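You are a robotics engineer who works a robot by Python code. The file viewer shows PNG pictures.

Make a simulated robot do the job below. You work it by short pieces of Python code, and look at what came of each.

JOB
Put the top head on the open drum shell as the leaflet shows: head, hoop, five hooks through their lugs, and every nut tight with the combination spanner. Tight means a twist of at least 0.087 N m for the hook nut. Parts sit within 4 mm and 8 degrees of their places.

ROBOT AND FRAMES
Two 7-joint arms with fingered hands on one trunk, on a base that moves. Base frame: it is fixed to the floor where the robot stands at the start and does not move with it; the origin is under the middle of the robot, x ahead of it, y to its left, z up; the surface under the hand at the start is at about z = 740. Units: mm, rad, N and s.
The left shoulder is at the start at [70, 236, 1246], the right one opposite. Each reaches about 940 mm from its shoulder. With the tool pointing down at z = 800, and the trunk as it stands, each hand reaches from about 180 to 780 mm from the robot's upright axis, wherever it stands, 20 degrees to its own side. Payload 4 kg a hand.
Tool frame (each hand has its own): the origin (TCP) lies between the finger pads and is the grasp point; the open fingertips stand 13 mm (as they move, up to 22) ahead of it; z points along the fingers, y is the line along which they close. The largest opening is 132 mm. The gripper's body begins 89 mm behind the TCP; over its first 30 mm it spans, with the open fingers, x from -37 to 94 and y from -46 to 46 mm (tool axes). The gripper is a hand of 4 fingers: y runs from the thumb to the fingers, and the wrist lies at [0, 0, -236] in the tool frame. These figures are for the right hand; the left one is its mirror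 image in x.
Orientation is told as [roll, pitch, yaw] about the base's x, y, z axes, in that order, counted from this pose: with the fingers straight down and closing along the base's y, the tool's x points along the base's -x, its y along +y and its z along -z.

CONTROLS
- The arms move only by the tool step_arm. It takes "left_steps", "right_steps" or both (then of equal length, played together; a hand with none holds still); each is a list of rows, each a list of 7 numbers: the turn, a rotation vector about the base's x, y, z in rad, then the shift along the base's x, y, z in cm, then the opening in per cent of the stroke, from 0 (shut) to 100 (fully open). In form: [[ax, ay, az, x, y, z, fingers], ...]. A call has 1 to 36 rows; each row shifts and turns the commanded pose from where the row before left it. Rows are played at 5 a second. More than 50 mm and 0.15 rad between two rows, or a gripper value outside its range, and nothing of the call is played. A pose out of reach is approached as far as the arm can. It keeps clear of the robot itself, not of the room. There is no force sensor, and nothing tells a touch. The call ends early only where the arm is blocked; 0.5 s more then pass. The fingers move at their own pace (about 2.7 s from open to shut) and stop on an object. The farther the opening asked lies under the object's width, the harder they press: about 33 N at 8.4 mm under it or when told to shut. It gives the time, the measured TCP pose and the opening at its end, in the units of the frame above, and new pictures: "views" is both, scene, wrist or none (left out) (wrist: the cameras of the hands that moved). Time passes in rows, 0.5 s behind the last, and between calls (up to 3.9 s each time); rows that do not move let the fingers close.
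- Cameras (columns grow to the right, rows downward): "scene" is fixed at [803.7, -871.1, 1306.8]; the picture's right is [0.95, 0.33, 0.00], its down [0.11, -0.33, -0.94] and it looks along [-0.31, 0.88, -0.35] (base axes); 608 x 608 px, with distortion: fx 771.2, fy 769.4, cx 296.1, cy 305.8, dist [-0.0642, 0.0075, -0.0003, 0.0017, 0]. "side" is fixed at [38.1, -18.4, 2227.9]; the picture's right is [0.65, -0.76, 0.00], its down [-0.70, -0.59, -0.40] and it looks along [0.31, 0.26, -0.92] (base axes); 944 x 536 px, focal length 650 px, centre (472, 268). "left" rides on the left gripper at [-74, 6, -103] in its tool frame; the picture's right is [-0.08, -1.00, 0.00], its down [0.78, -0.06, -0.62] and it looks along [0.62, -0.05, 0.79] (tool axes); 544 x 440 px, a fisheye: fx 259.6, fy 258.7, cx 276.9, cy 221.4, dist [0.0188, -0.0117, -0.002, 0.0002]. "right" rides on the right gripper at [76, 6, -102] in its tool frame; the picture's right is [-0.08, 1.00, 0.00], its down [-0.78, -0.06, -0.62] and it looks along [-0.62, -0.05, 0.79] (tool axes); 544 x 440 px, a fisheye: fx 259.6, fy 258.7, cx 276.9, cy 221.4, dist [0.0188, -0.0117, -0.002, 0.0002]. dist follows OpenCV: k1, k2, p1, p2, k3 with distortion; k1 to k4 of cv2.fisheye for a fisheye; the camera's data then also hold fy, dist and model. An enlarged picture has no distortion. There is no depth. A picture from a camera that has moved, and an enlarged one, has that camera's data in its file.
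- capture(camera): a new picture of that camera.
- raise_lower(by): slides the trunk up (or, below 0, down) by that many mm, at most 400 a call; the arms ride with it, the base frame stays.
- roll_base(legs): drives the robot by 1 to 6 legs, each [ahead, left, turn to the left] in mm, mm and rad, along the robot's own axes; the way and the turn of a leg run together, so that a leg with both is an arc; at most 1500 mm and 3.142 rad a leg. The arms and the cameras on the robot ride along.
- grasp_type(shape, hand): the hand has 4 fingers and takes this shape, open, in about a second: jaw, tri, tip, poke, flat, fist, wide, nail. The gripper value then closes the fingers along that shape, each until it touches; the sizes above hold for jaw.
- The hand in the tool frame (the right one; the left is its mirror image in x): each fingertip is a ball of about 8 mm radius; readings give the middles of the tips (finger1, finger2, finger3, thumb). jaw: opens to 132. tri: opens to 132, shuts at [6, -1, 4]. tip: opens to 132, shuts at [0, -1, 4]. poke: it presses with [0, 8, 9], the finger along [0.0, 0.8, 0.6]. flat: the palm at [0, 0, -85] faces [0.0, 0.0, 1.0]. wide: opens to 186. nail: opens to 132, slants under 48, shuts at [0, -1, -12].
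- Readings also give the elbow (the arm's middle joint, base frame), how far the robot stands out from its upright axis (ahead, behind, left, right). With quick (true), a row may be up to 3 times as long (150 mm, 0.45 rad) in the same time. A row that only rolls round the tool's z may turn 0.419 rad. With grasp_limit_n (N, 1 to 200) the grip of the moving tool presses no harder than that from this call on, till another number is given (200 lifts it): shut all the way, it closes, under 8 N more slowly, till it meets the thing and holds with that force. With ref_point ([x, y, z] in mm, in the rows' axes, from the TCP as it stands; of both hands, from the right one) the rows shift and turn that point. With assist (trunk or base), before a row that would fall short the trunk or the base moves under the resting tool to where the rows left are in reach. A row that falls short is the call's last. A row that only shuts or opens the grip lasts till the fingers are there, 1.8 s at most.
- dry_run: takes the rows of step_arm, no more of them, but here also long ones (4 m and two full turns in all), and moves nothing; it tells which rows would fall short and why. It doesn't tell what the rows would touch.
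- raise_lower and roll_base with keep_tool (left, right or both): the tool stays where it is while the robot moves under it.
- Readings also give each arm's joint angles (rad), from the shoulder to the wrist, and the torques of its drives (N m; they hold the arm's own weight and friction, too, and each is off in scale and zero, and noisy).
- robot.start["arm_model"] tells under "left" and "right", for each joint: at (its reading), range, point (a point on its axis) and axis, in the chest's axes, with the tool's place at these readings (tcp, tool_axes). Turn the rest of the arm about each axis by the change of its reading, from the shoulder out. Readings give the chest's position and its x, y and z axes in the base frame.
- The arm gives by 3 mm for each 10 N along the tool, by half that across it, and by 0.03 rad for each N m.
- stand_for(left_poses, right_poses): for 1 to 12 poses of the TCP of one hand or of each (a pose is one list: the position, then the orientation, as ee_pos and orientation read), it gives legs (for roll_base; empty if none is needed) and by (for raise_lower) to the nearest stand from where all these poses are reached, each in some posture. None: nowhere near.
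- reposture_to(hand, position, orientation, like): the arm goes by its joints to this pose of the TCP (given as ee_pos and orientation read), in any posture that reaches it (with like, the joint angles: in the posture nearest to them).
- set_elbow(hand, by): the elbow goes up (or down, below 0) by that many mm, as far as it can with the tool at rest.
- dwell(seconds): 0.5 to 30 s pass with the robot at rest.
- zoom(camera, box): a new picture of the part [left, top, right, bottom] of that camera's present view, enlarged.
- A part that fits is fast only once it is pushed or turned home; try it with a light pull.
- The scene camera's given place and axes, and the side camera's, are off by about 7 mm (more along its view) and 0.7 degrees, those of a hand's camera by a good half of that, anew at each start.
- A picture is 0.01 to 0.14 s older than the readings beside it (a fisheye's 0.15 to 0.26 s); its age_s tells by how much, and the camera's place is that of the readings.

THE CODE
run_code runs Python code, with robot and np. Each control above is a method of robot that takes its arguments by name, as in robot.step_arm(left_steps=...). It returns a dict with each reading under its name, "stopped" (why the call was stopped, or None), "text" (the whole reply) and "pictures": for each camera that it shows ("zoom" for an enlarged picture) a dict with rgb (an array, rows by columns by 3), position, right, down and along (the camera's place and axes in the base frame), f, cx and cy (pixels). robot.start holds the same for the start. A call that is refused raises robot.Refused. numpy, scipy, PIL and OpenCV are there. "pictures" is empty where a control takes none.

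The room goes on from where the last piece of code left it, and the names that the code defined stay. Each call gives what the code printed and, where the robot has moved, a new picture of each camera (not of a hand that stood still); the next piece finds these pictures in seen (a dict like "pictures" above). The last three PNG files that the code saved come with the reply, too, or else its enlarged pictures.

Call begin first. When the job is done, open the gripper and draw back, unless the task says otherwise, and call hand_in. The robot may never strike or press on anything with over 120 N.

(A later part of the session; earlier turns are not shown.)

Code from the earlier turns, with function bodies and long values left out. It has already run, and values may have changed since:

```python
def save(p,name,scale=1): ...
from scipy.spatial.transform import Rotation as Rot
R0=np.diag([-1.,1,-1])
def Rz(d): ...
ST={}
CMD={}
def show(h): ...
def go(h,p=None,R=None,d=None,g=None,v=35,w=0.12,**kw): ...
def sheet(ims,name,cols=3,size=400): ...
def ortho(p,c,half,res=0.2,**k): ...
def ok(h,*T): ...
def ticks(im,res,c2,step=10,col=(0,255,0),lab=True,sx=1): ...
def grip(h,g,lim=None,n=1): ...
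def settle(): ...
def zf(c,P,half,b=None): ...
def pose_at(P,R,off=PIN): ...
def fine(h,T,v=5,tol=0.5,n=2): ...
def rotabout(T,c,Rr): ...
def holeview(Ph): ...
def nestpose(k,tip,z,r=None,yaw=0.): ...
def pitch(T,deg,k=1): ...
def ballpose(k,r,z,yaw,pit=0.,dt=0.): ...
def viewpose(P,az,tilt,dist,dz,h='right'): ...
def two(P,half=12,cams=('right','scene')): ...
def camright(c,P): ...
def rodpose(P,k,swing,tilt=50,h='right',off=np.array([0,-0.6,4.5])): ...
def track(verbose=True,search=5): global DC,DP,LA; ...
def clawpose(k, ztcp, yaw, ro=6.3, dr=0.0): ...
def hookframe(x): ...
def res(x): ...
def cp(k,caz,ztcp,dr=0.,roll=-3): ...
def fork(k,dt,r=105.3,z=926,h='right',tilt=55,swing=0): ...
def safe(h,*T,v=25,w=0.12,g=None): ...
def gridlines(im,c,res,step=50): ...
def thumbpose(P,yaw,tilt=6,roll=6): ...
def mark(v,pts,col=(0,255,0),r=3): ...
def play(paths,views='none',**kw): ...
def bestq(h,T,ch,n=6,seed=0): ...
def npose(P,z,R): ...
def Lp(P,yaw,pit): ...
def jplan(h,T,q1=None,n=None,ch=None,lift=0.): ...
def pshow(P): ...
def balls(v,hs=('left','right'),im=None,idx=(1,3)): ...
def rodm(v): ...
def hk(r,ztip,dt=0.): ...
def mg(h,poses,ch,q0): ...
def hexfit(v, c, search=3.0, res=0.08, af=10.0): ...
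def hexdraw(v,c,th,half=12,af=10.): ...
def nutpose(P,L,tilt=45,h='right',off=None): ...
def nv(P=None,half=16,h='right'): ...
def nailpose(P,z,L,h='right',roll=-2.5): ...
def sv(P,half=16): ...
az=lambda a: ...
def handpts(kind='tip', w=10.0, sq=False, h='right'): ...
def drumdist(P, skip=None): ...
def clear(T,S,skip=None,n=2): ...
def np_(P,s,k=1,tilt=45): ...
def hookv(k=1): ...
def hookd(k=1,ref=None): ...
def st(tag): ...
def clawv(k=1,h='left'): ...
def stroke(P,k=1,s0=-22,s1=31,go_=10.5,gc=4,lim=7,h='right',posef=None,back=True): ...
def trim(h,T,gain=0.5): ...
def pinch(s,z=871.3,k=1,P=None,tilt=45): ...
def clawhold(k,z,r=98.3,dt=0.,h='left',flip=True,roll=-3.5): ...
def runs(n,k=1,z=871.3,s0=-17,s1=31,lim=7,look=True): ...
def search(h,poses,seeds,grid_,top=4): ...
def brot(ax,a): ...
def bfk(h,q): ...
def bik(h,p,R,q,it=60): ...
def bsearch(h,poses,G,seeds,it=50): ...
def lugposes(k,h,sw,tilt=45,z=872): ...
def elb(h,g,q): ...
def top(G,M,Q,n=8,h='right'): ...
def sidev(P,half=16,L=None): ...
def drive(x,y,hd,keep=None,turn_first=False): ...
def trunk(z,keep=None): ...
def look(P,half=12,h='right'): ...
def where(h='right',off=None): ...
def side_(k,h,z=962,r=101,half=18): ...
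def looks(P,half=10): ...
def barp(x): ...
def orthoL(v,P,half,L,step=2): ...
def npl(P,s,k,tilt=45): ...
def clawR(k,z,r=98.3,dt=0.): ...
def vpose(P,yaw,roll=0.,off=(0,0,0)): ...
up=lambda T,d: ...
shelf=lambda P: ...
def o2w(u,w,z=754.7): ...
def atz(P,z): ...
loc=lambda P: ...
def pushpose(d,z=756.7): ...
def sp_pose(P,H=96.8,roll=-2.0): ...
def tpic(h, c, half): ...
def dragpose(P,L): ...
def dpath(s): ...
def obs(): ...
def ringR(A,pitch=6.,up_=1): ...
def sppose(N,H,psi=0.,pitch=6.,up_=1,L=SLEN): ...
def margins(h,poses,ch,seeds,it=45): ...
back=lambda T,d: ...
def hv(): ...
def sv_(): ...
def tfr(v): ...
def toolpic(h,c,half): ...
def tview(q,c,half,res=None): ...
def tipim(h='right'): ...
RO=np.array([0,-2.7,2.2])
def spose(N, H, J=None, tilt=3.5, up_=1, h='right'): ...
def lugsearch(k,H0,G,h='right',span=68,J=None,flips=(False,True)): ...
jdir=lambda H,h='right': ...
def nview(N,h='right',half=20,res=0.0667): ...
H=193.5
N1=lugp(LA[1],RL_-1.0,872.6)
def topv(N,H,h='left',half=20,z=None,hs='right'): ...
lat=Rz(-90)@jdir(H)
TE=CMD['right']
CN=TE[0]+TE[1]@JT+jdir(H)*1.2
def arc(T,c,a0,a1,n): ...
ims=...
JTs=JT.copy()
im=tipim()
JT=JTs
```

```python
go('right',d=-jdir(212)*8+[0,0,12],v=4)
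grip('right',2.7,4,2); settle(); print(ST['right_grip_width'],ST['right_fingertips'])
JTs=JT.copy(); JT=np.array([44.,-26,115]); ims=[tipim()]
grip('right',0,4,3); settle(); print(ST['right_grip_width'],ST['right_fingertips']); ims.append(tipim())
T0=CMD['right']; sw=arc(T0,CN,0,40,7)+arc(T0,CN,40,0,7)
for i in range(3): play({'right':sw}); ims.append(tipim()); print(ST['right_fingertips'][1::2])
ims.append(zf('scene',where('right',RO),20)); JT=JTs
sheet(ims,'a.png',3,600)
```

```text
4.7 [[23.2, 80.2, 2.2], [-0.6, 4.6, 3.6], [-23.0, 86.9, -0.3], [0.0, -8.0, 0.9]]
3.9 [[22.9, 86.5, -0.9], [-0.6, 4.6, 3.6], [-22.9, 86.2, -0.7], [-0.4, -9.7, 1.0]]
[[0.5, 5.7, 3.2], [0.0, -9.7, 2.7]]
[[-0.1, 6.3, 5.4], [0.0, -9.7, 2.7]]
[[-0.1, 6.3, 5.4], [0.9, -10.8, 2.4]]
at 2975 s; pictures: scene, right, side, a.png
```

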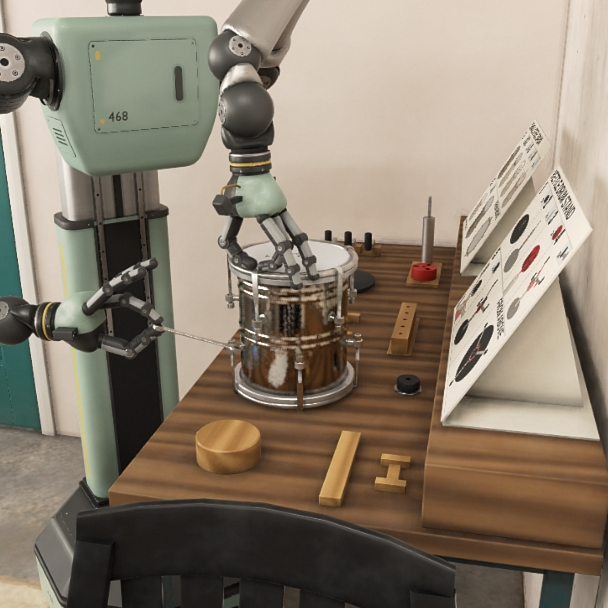

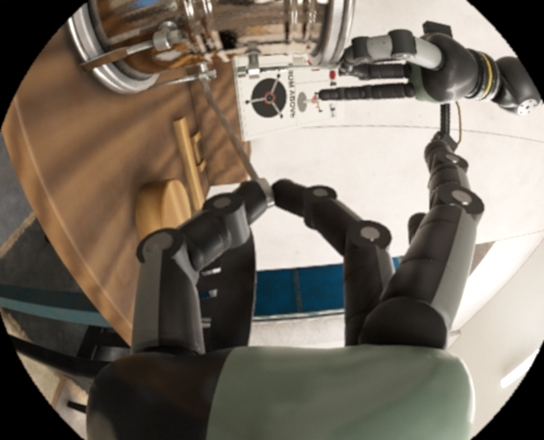

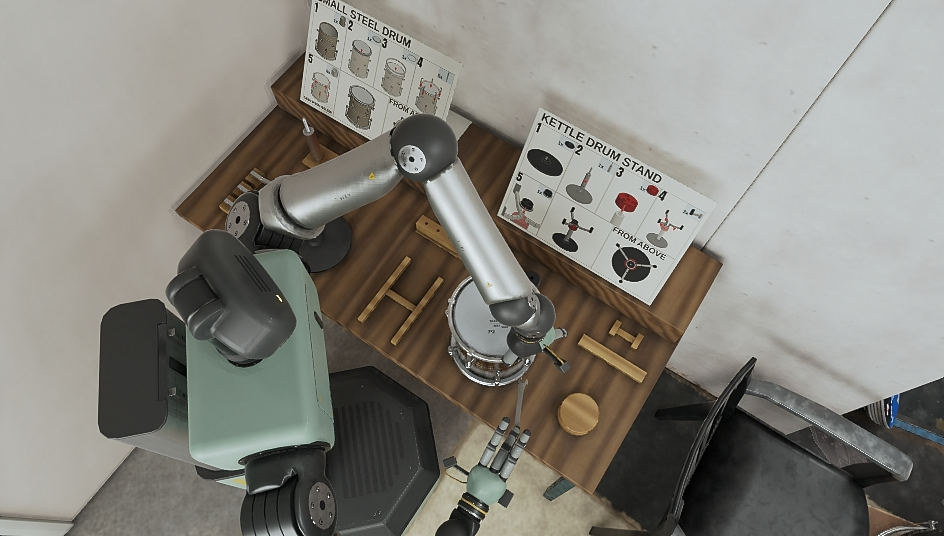

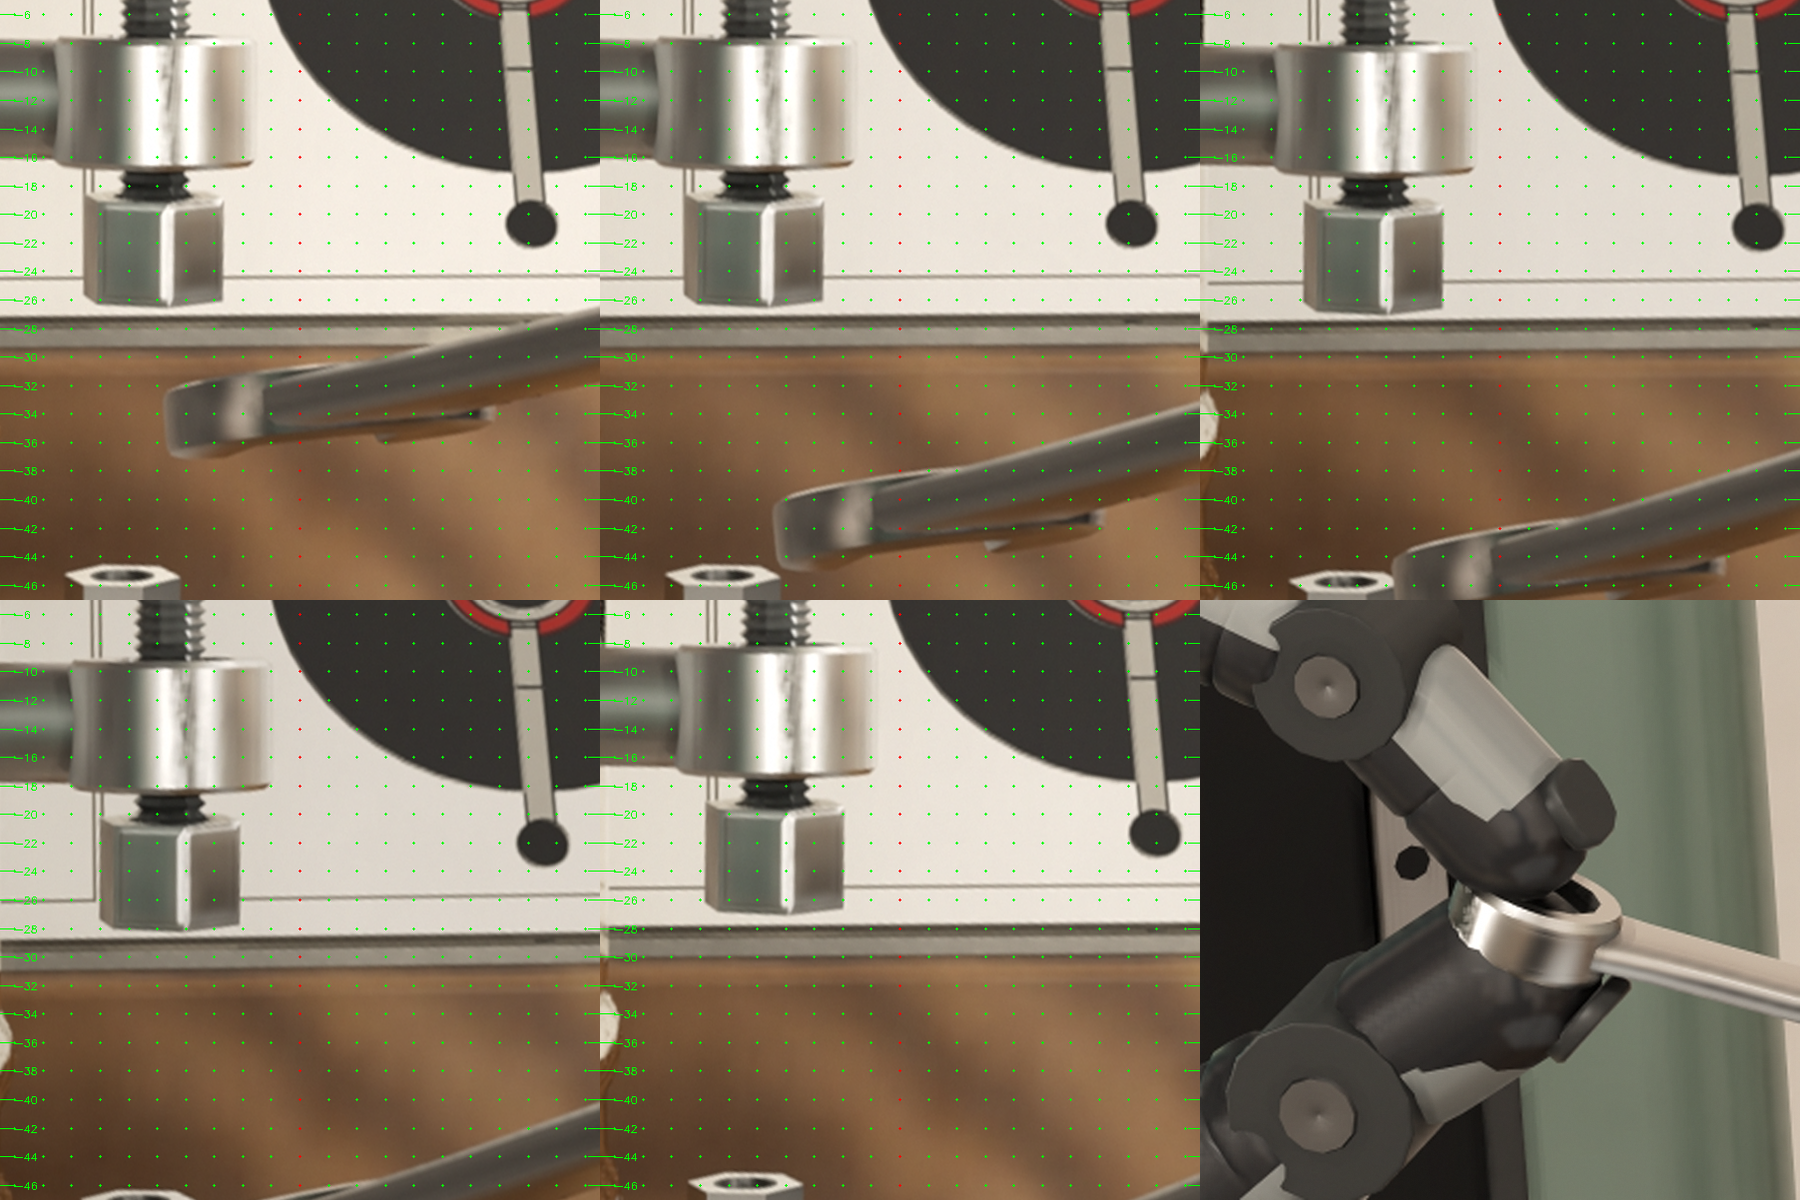

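```python
JTs=JT.copy(); JT=np.array([42.,-36,113])
grip('right',0,11,4); settle(); print(ST['right_grip_width'],ST['right_fingertips']); ims=[tipim()]
go('right',d=[0,0,12],v=4)
T0=CMD['right']; sw=arc(T0,CN,0,40,7)+arc(T0,CN,40,0,7)
for i in range(4): play({'right':sw}); ims.append(tipim()); print(ST['right_fingertips'][1::2])
ims.append(zf('scene',where('right',RO),20)); JT=JTs
sheet(ims,'a.png',3,600)
```

```text
1.6 [[22.9, 78.6, 3.9], [0.3, 4.5, 4.5], [-24.1, 77.7, 2.5], [-0.1, -6.9, 1.1]]
[[-0.5, 2.7, 3.9], [-0.1, -6.9, 1.1]]
[[-0.5, 2.7, 3.9], [-0.1, -6.9, 1.1]]
[[-0.5, 2.7, 3.9], [-0.1, -6.9, 1.1]]
[[-0.5, 2.7, 3.9], [-0.1, -6.9, 1.1]]
at 2992 s; pictures: scene, right, side, a.png
```

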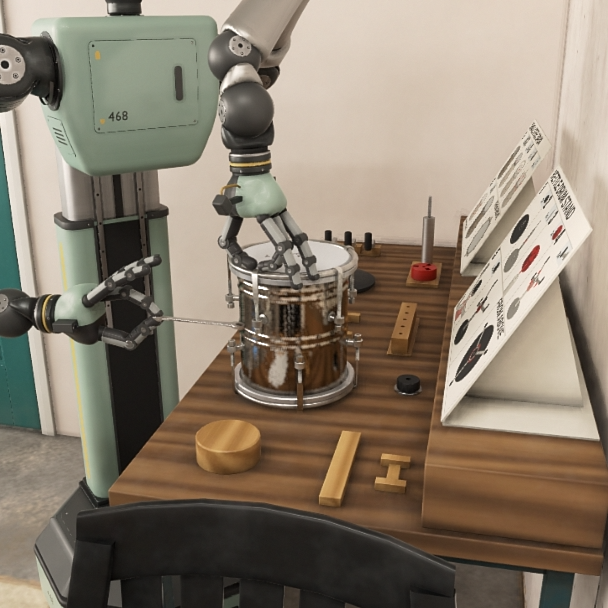

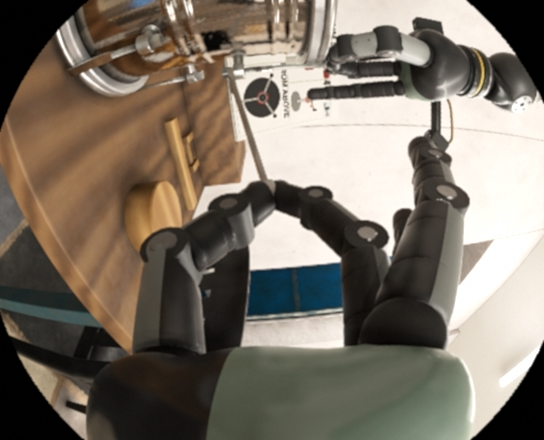

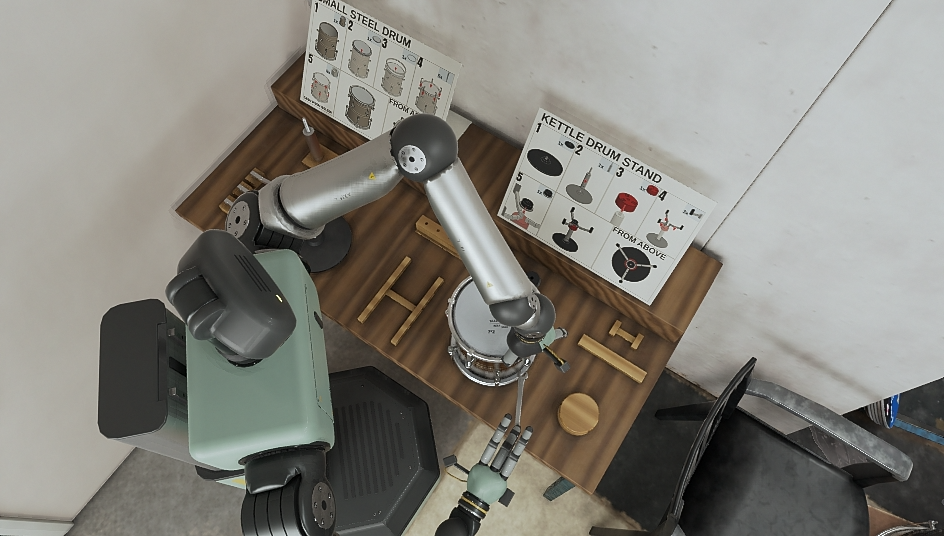

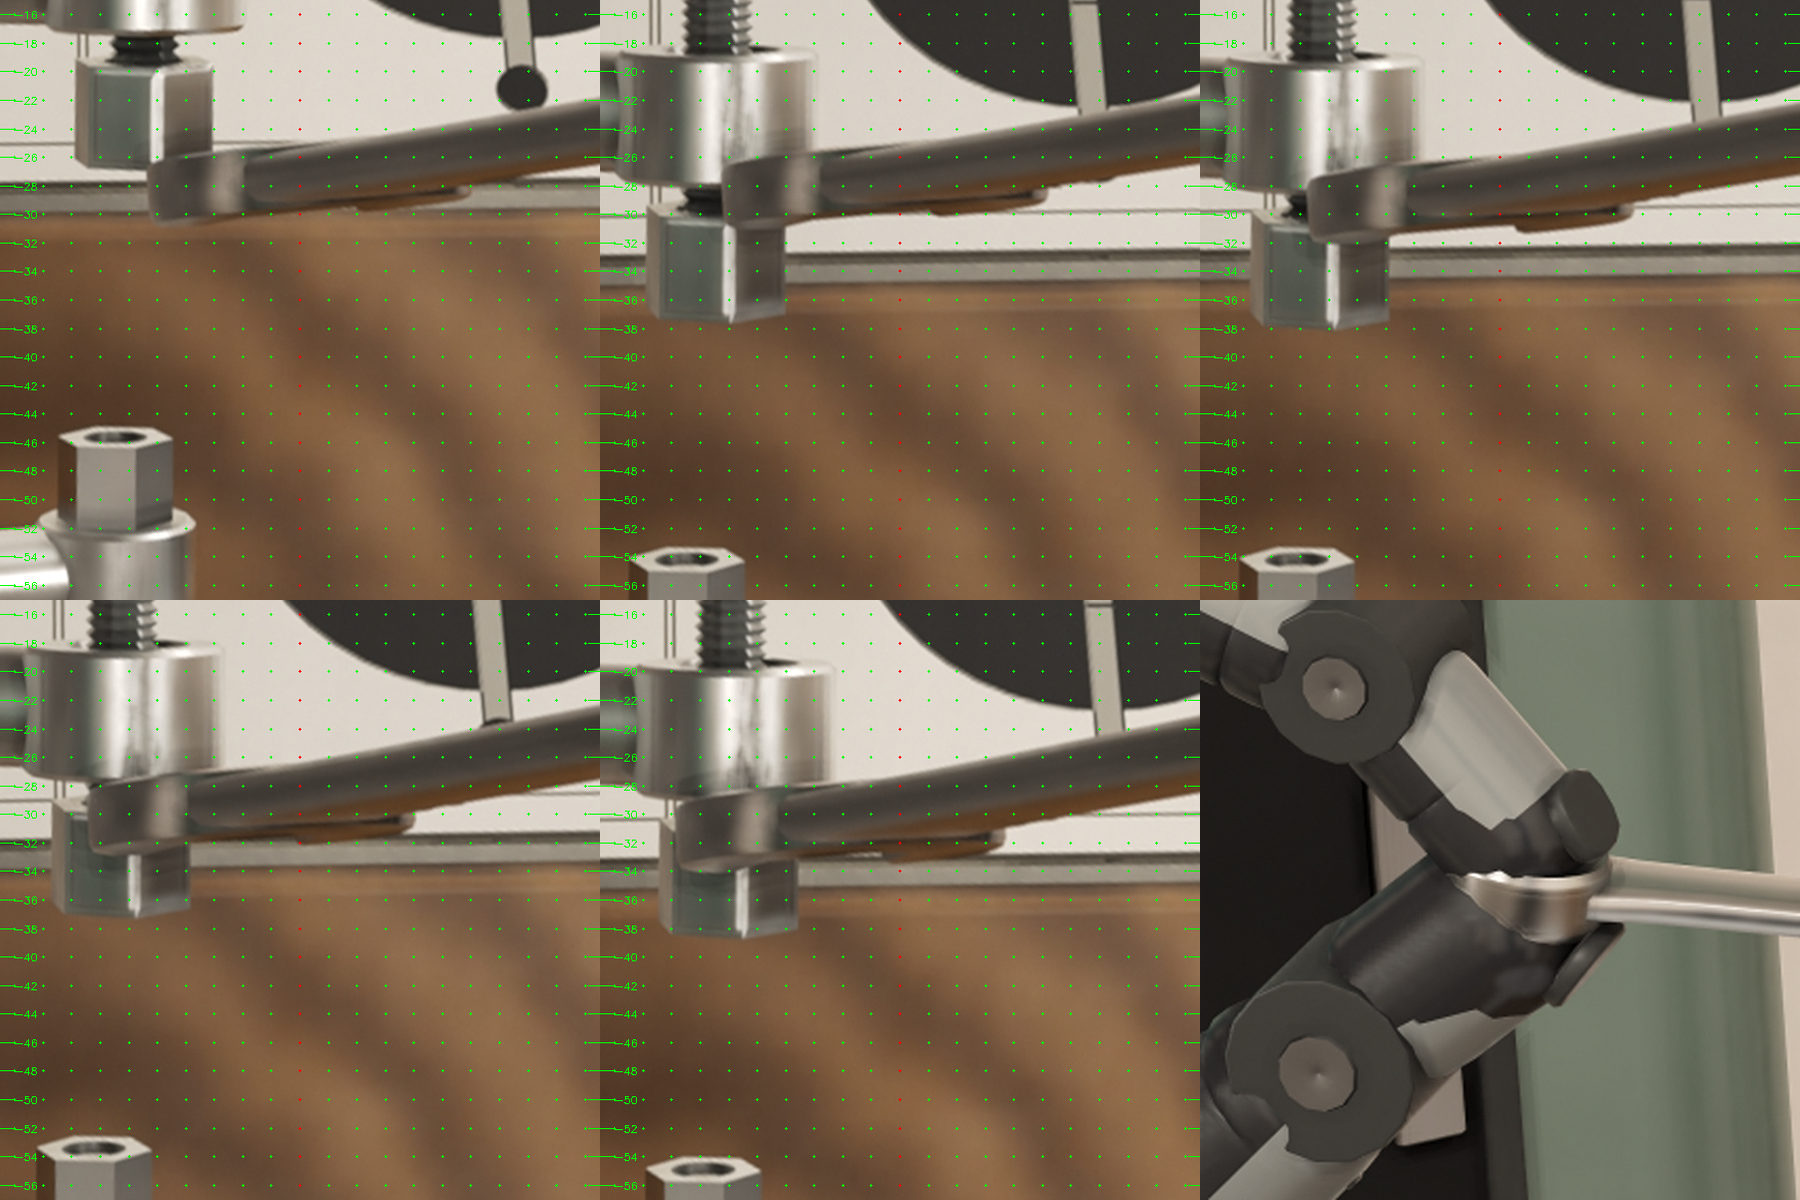

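```python
JTs=JT.copy(); JT=np.array([44.,-24,115])
grip('right',0.3,200,4); settle(); print(ST['right_grip_width'],ST['right_fingertips']); ims=[tipim()]
for i in range(6):
    play({'right':sw})
    if i%2 or i==0: ims.append(tipim()); print(ST['right_fingertips'][1::2])
ims.append(zf('scene',where('right',RO),20)); JT=JTs
sheet(ims,'a.png',3,600)
```

```text
1.0 [[22.2, 77.9, 3.6], [0.8, 2.2, 2.7], [-23.4, 77.8, 4.5], [-0.4, -5.8, 0.2]]
[[0.8, 2.2, 2.7], [-0.4, -5.8, 0.2]]
[[0.8, 2.2, 2.7], [1.0, -5.1, 0.2]]
[[0.8, 2.2, 2.7], [1.0, -5.1, 0.2]]
[[-0.5, 3.4, 3.8], [-0.3, -4.0, 0.1]]
at 3015 s; pictures: scene, side, a.png
```

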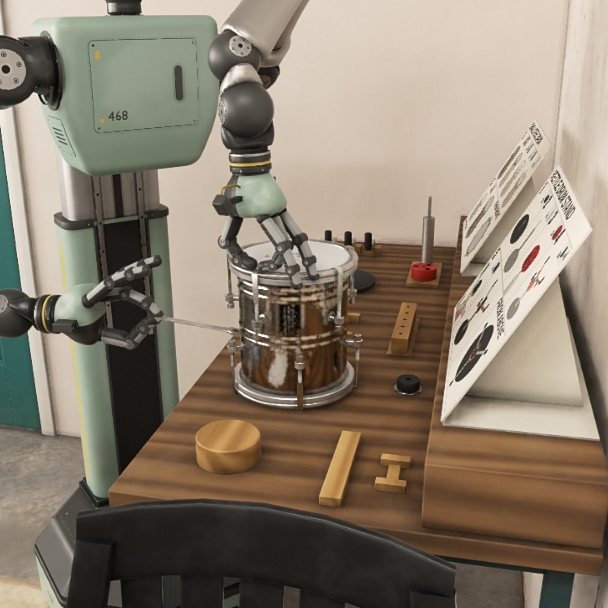

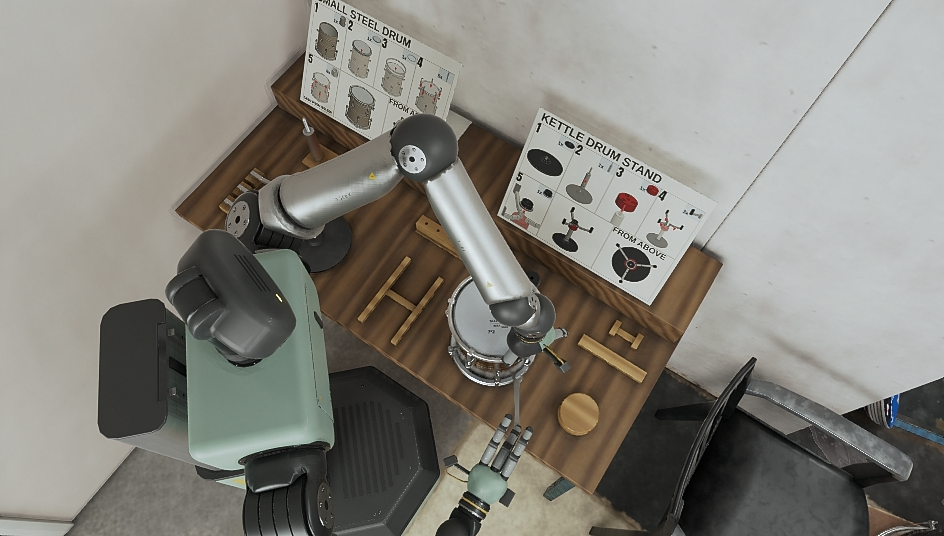

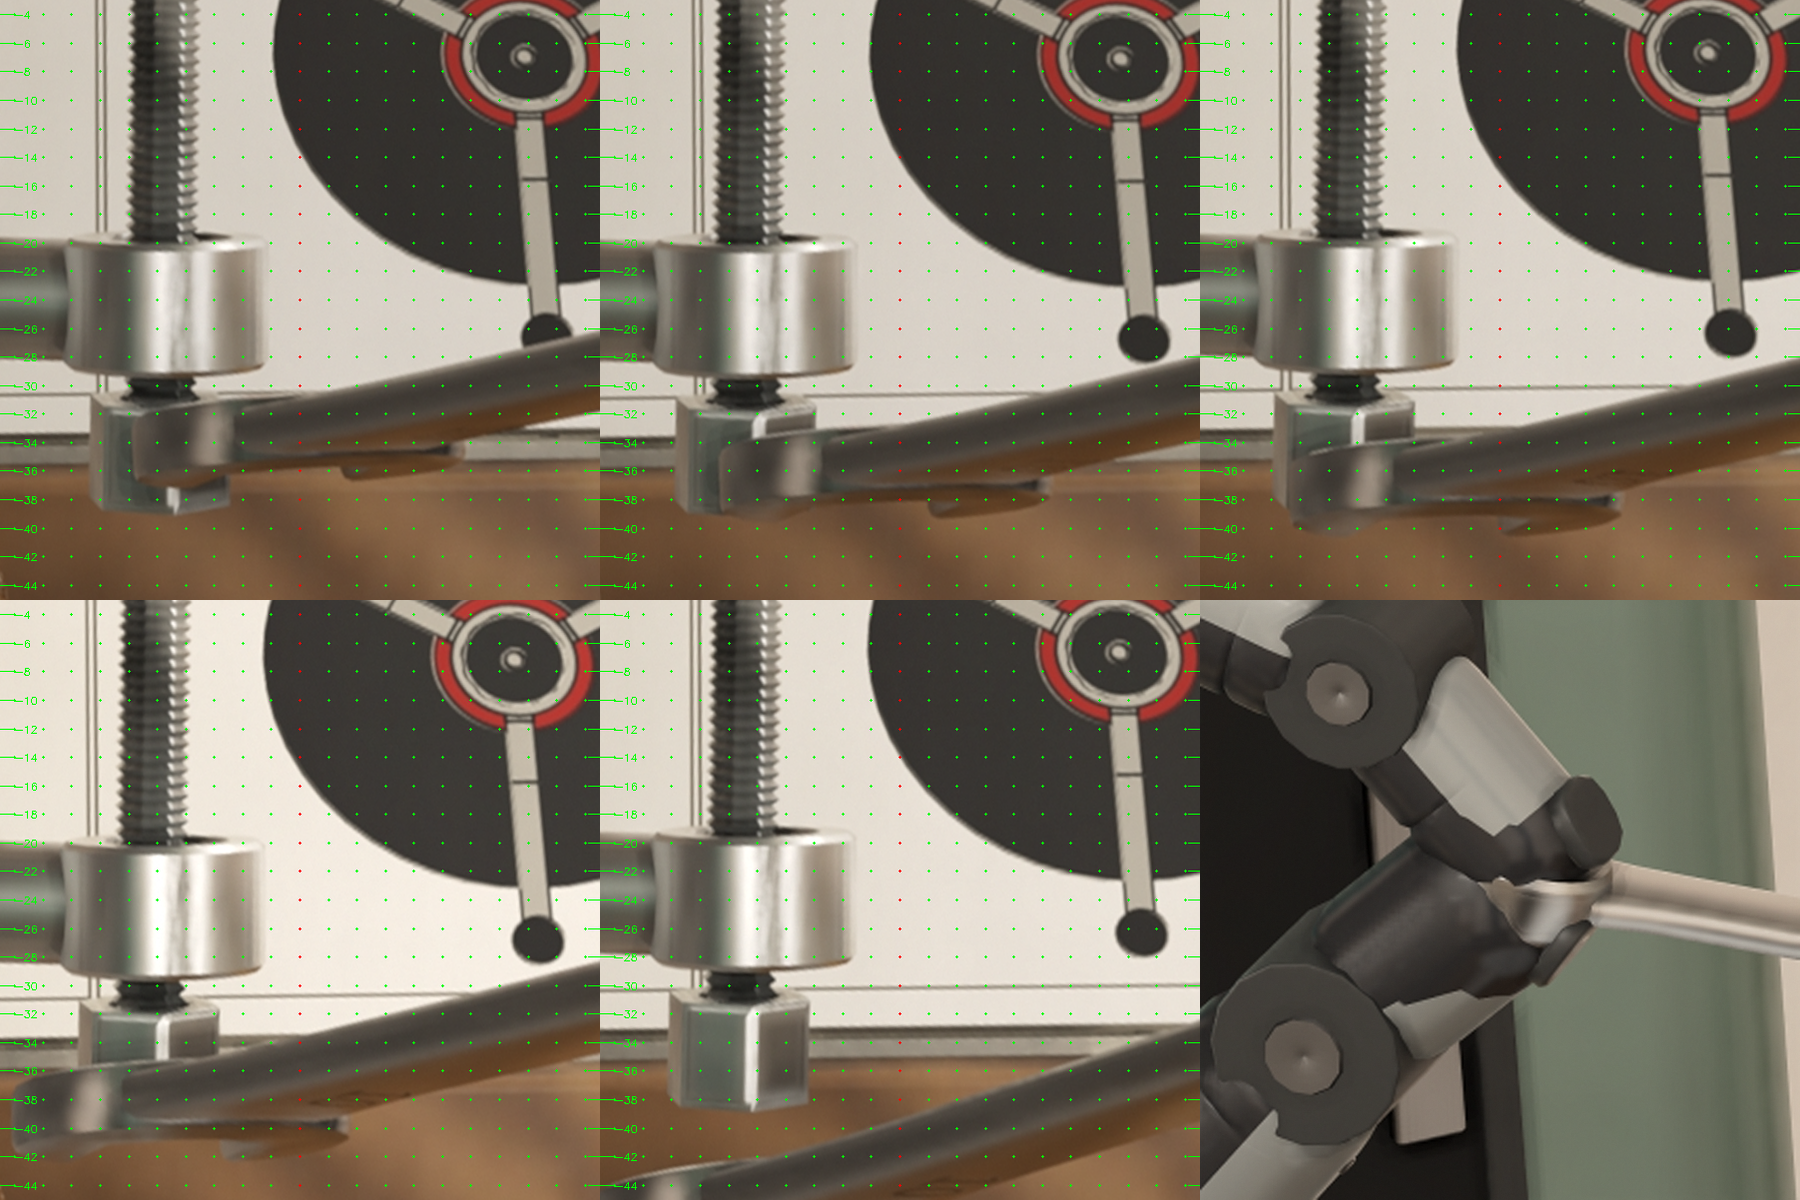

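```python
grip('right',0,11,1)
go('right',d=-jdir(212)*15+[0,-10,0],v=6)
grip('left',14,7,2); go('left',d=[0,0,12],v=3); ims=[clawv(1,'left')]; go('left',d=[0,0,50],v=12)
safe('left',(np.array([430.,250,1100]),Rz(-30)@R0),v=25)
Tup=spose(N1+[-20,-45,215],230); Tmid=spose(N1+[-25,-35,30],225)
safe('right',Tmid,Tup,v=15,w=0.08); settle()
JTs=JT.copy(); JT=np.array([60.,-40,105]); ims.append(ticks(tview(toolpic('right',JT,40),JT,30),0.1,JT[1],2)); JT=JTs
print(ST['right_fingertips'],ST['right_ee_pos'],ST['right_elbow']); track()
sheet(ims,'a.png',2,600)
```

```text
[[23.6, 78.7, 3.8], [-0.1, 3.2, 4.0], [-23.4, 77.1, 4.3], [0.0, -6.3, 1.0]] [292.9, -15.5, 1097.8] [-267.9, -88.1, 1181.3]
drum [416.186 228.905   0.555] change [-0.071  0.028  0.021] res 0.05 [0.72, 0.87, 0.92]
at 3030 s; pictures: scene, right, left, side, a.png
```

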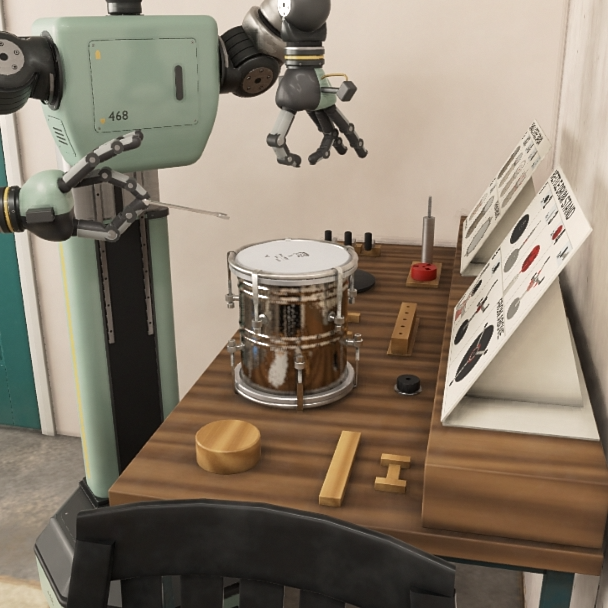

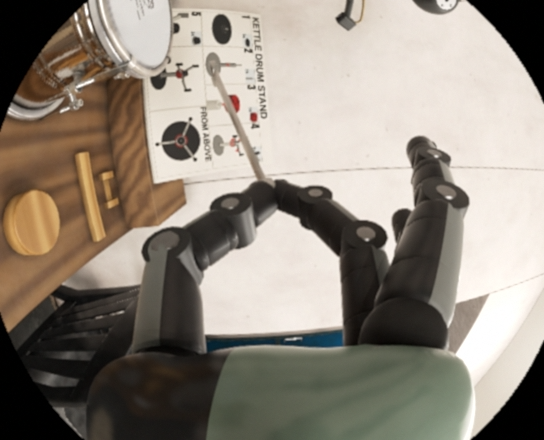

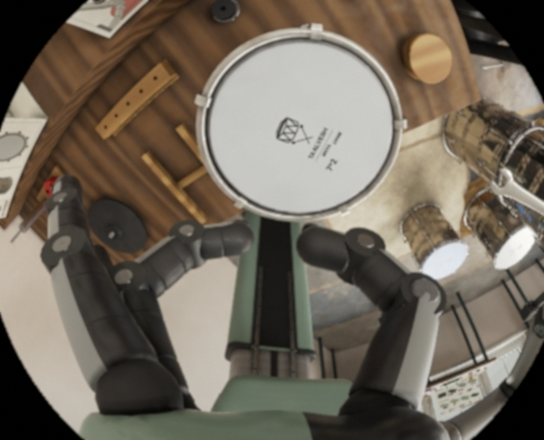

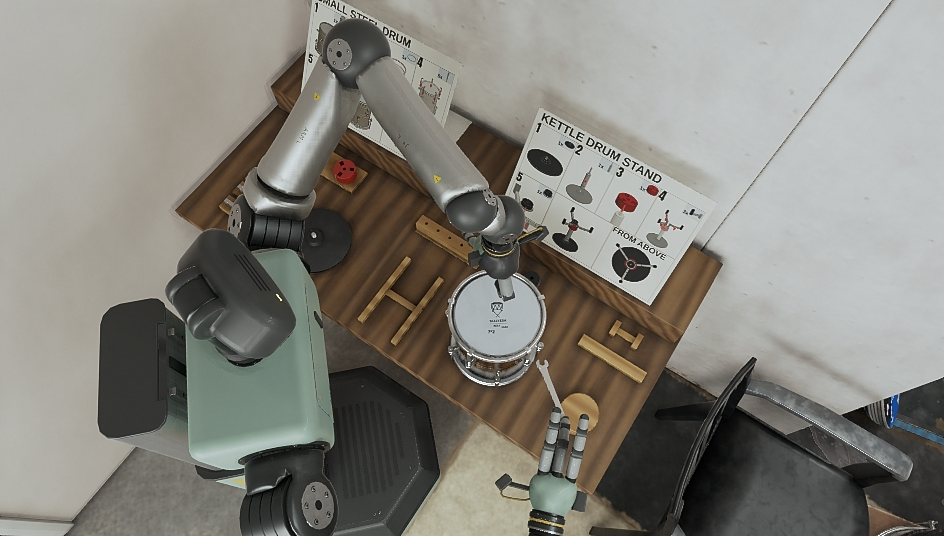

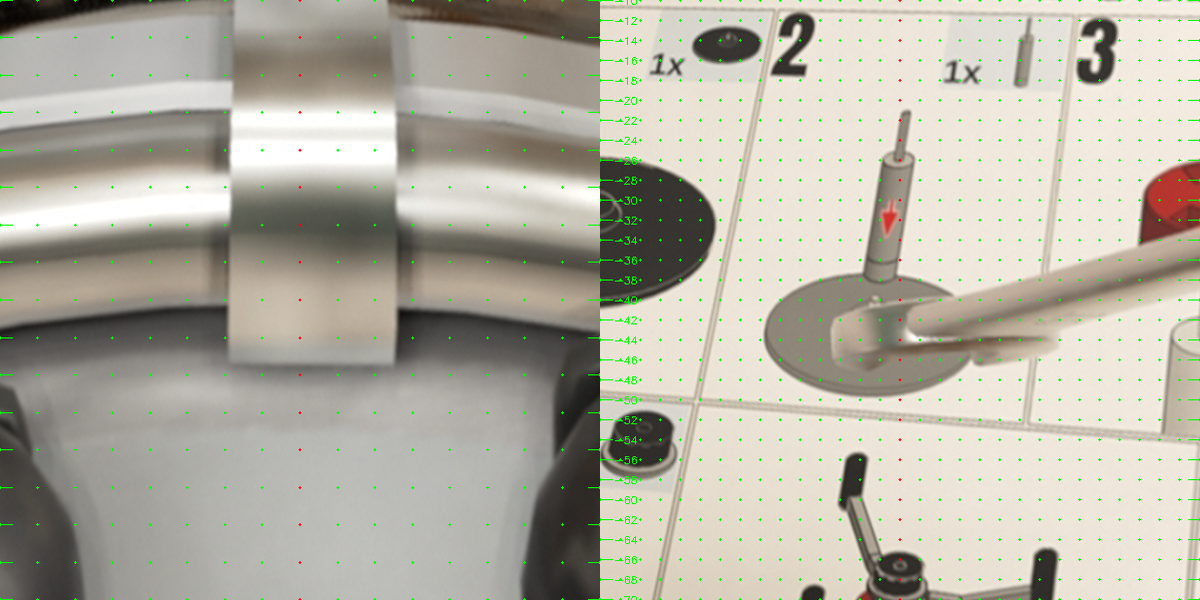

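```python
drive(-23,112,-15,turn_first=True)
safe('left',(np.array([440.,290,1110]),Rz(20)@R0),v=25)
Ta=pose_at(np.array([455.,-25,985]),ringR(60,15,1),RO)
safe('right',Ta,v=15,w=0.08)
path=[(Ta[0],Rot.from_rotvec(az(60)*np.radians(-a)).as_matrix()@Ta[1]) for a in np.linspace(0,180,24)[1:]]
assert ok('right',*path[5::6],path[-1])
play({'right':path}); settle(); show('right'); print(ST['right_fingertips'],ST['right_elbow'])
JTs=JT.copy(); JT=np.array([56.,-36,105]); ims=[ticks(tview(toolpic('right',JT,40),JT,30),0.1,JT[1],2)]; JT=JTs
ring=where('right',RO); ims+=[zf('scene',ring,20),zf('scene',ring+az(30)*60,85)]
sheet(ims,'a.png',3,600)
```

```text
base None [-24.4, 107.8, -0.257] [-18.2, 102.2, 1240.1] {}
right pos [452.6 -30.4 987.8] ori [-75.     -0.172 149.943] w 0.0 err [-0.988 -2.954  0.761] [ 0.086  0.149 -0.057] q [ 1.234  1.049 -1.74   2.091 -0.031  0.18  -2.016]
[[23.6, 78.7, 3.8], [-0.2, 1.7, 3.2], [-23.4, 77.1, 4.3], [0.0, -7.9, 2.1]] [95.1, -462.3, 1168.9]
at 3046 s; pictures: scene, right, left, side, a.png
```

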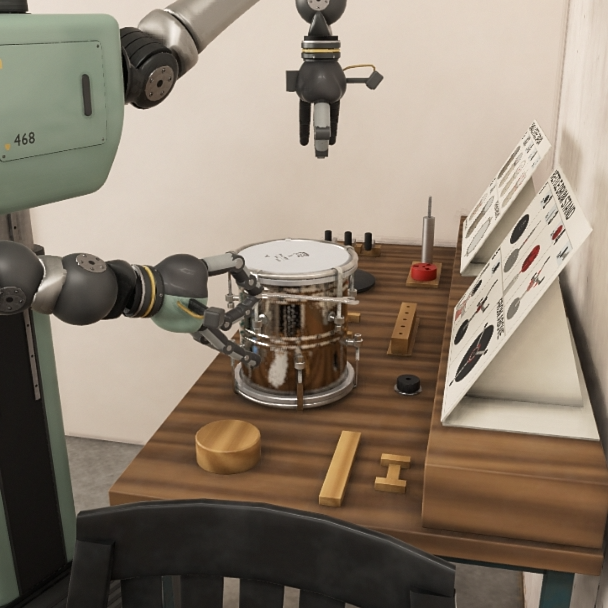

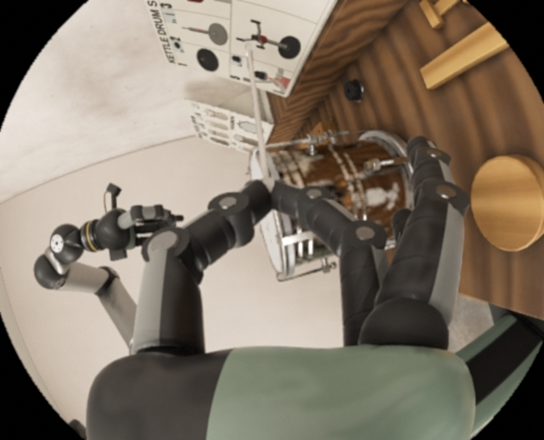

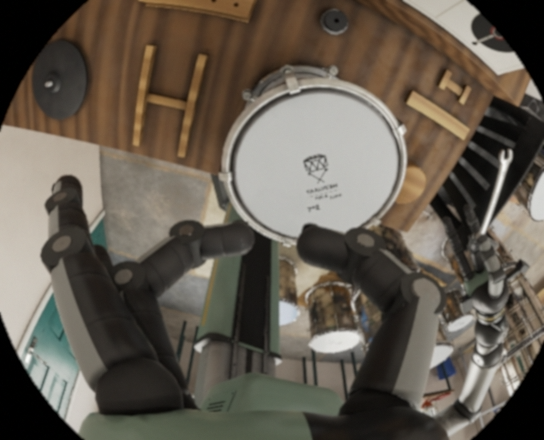

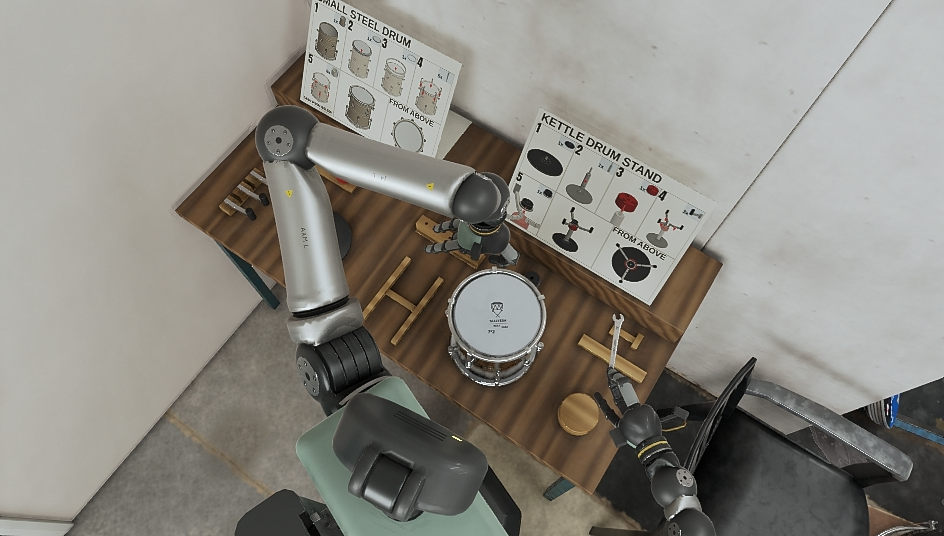

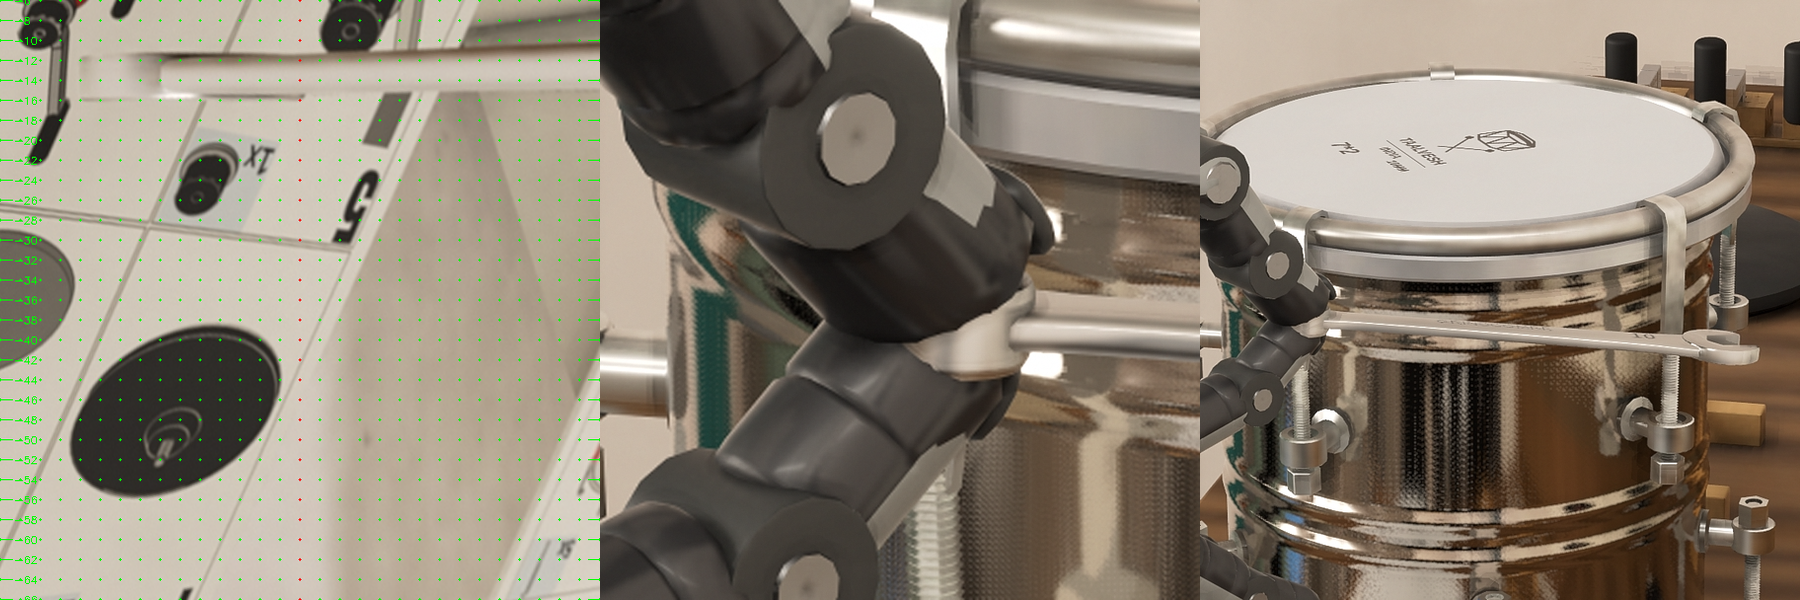

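```python
Tb=pose_at(np.array([490.,-30,915]),ringR(75,6,-1),RO)
safe('right',Tb,v=10,w=0.05); settle(); ring=where('right',RO); print(ring)
S=42.; PN=ring+az(S)*89
TL=nailpose(PN,ring[2]-5.6,S,'left')
safe('left',(np.array([540.,100,1080]),Rz(S)@R0),up(TL,100),v=25); go('left',*up(TL,40),v=10); print(fine('left',up(TL,22),v=5))
Pm=ring+az(S)*80
vl=zf('left',Pm,60); vr=zf('right',Pm,50); vs=zf('scene',Pm,60)
A=ticks(ortho(vl,Pm+[0,0,1.7],(55,20),0.07,ex=az(S),ey=az(S-90)),0.07,0,2,lab=False)
B=ticks(ortho(vs,Pm,(55,15),0.07,ex=az(S),ey=(0,0,-1)),0.07,Pm[2],2)
C=ticks(ortho(vr,Pm,(55,15),0.07,ex=az(S),ey=(0,0,-1)),0.07,Pm[2],2)
save(np.vstack([A,B,C]),'a.png')
```

```text
[489.769 -31.904 914.642]
[-1.232 -0.477 -0.128]
at 3058 s; pictures: scene, right, left, side, a.png
```

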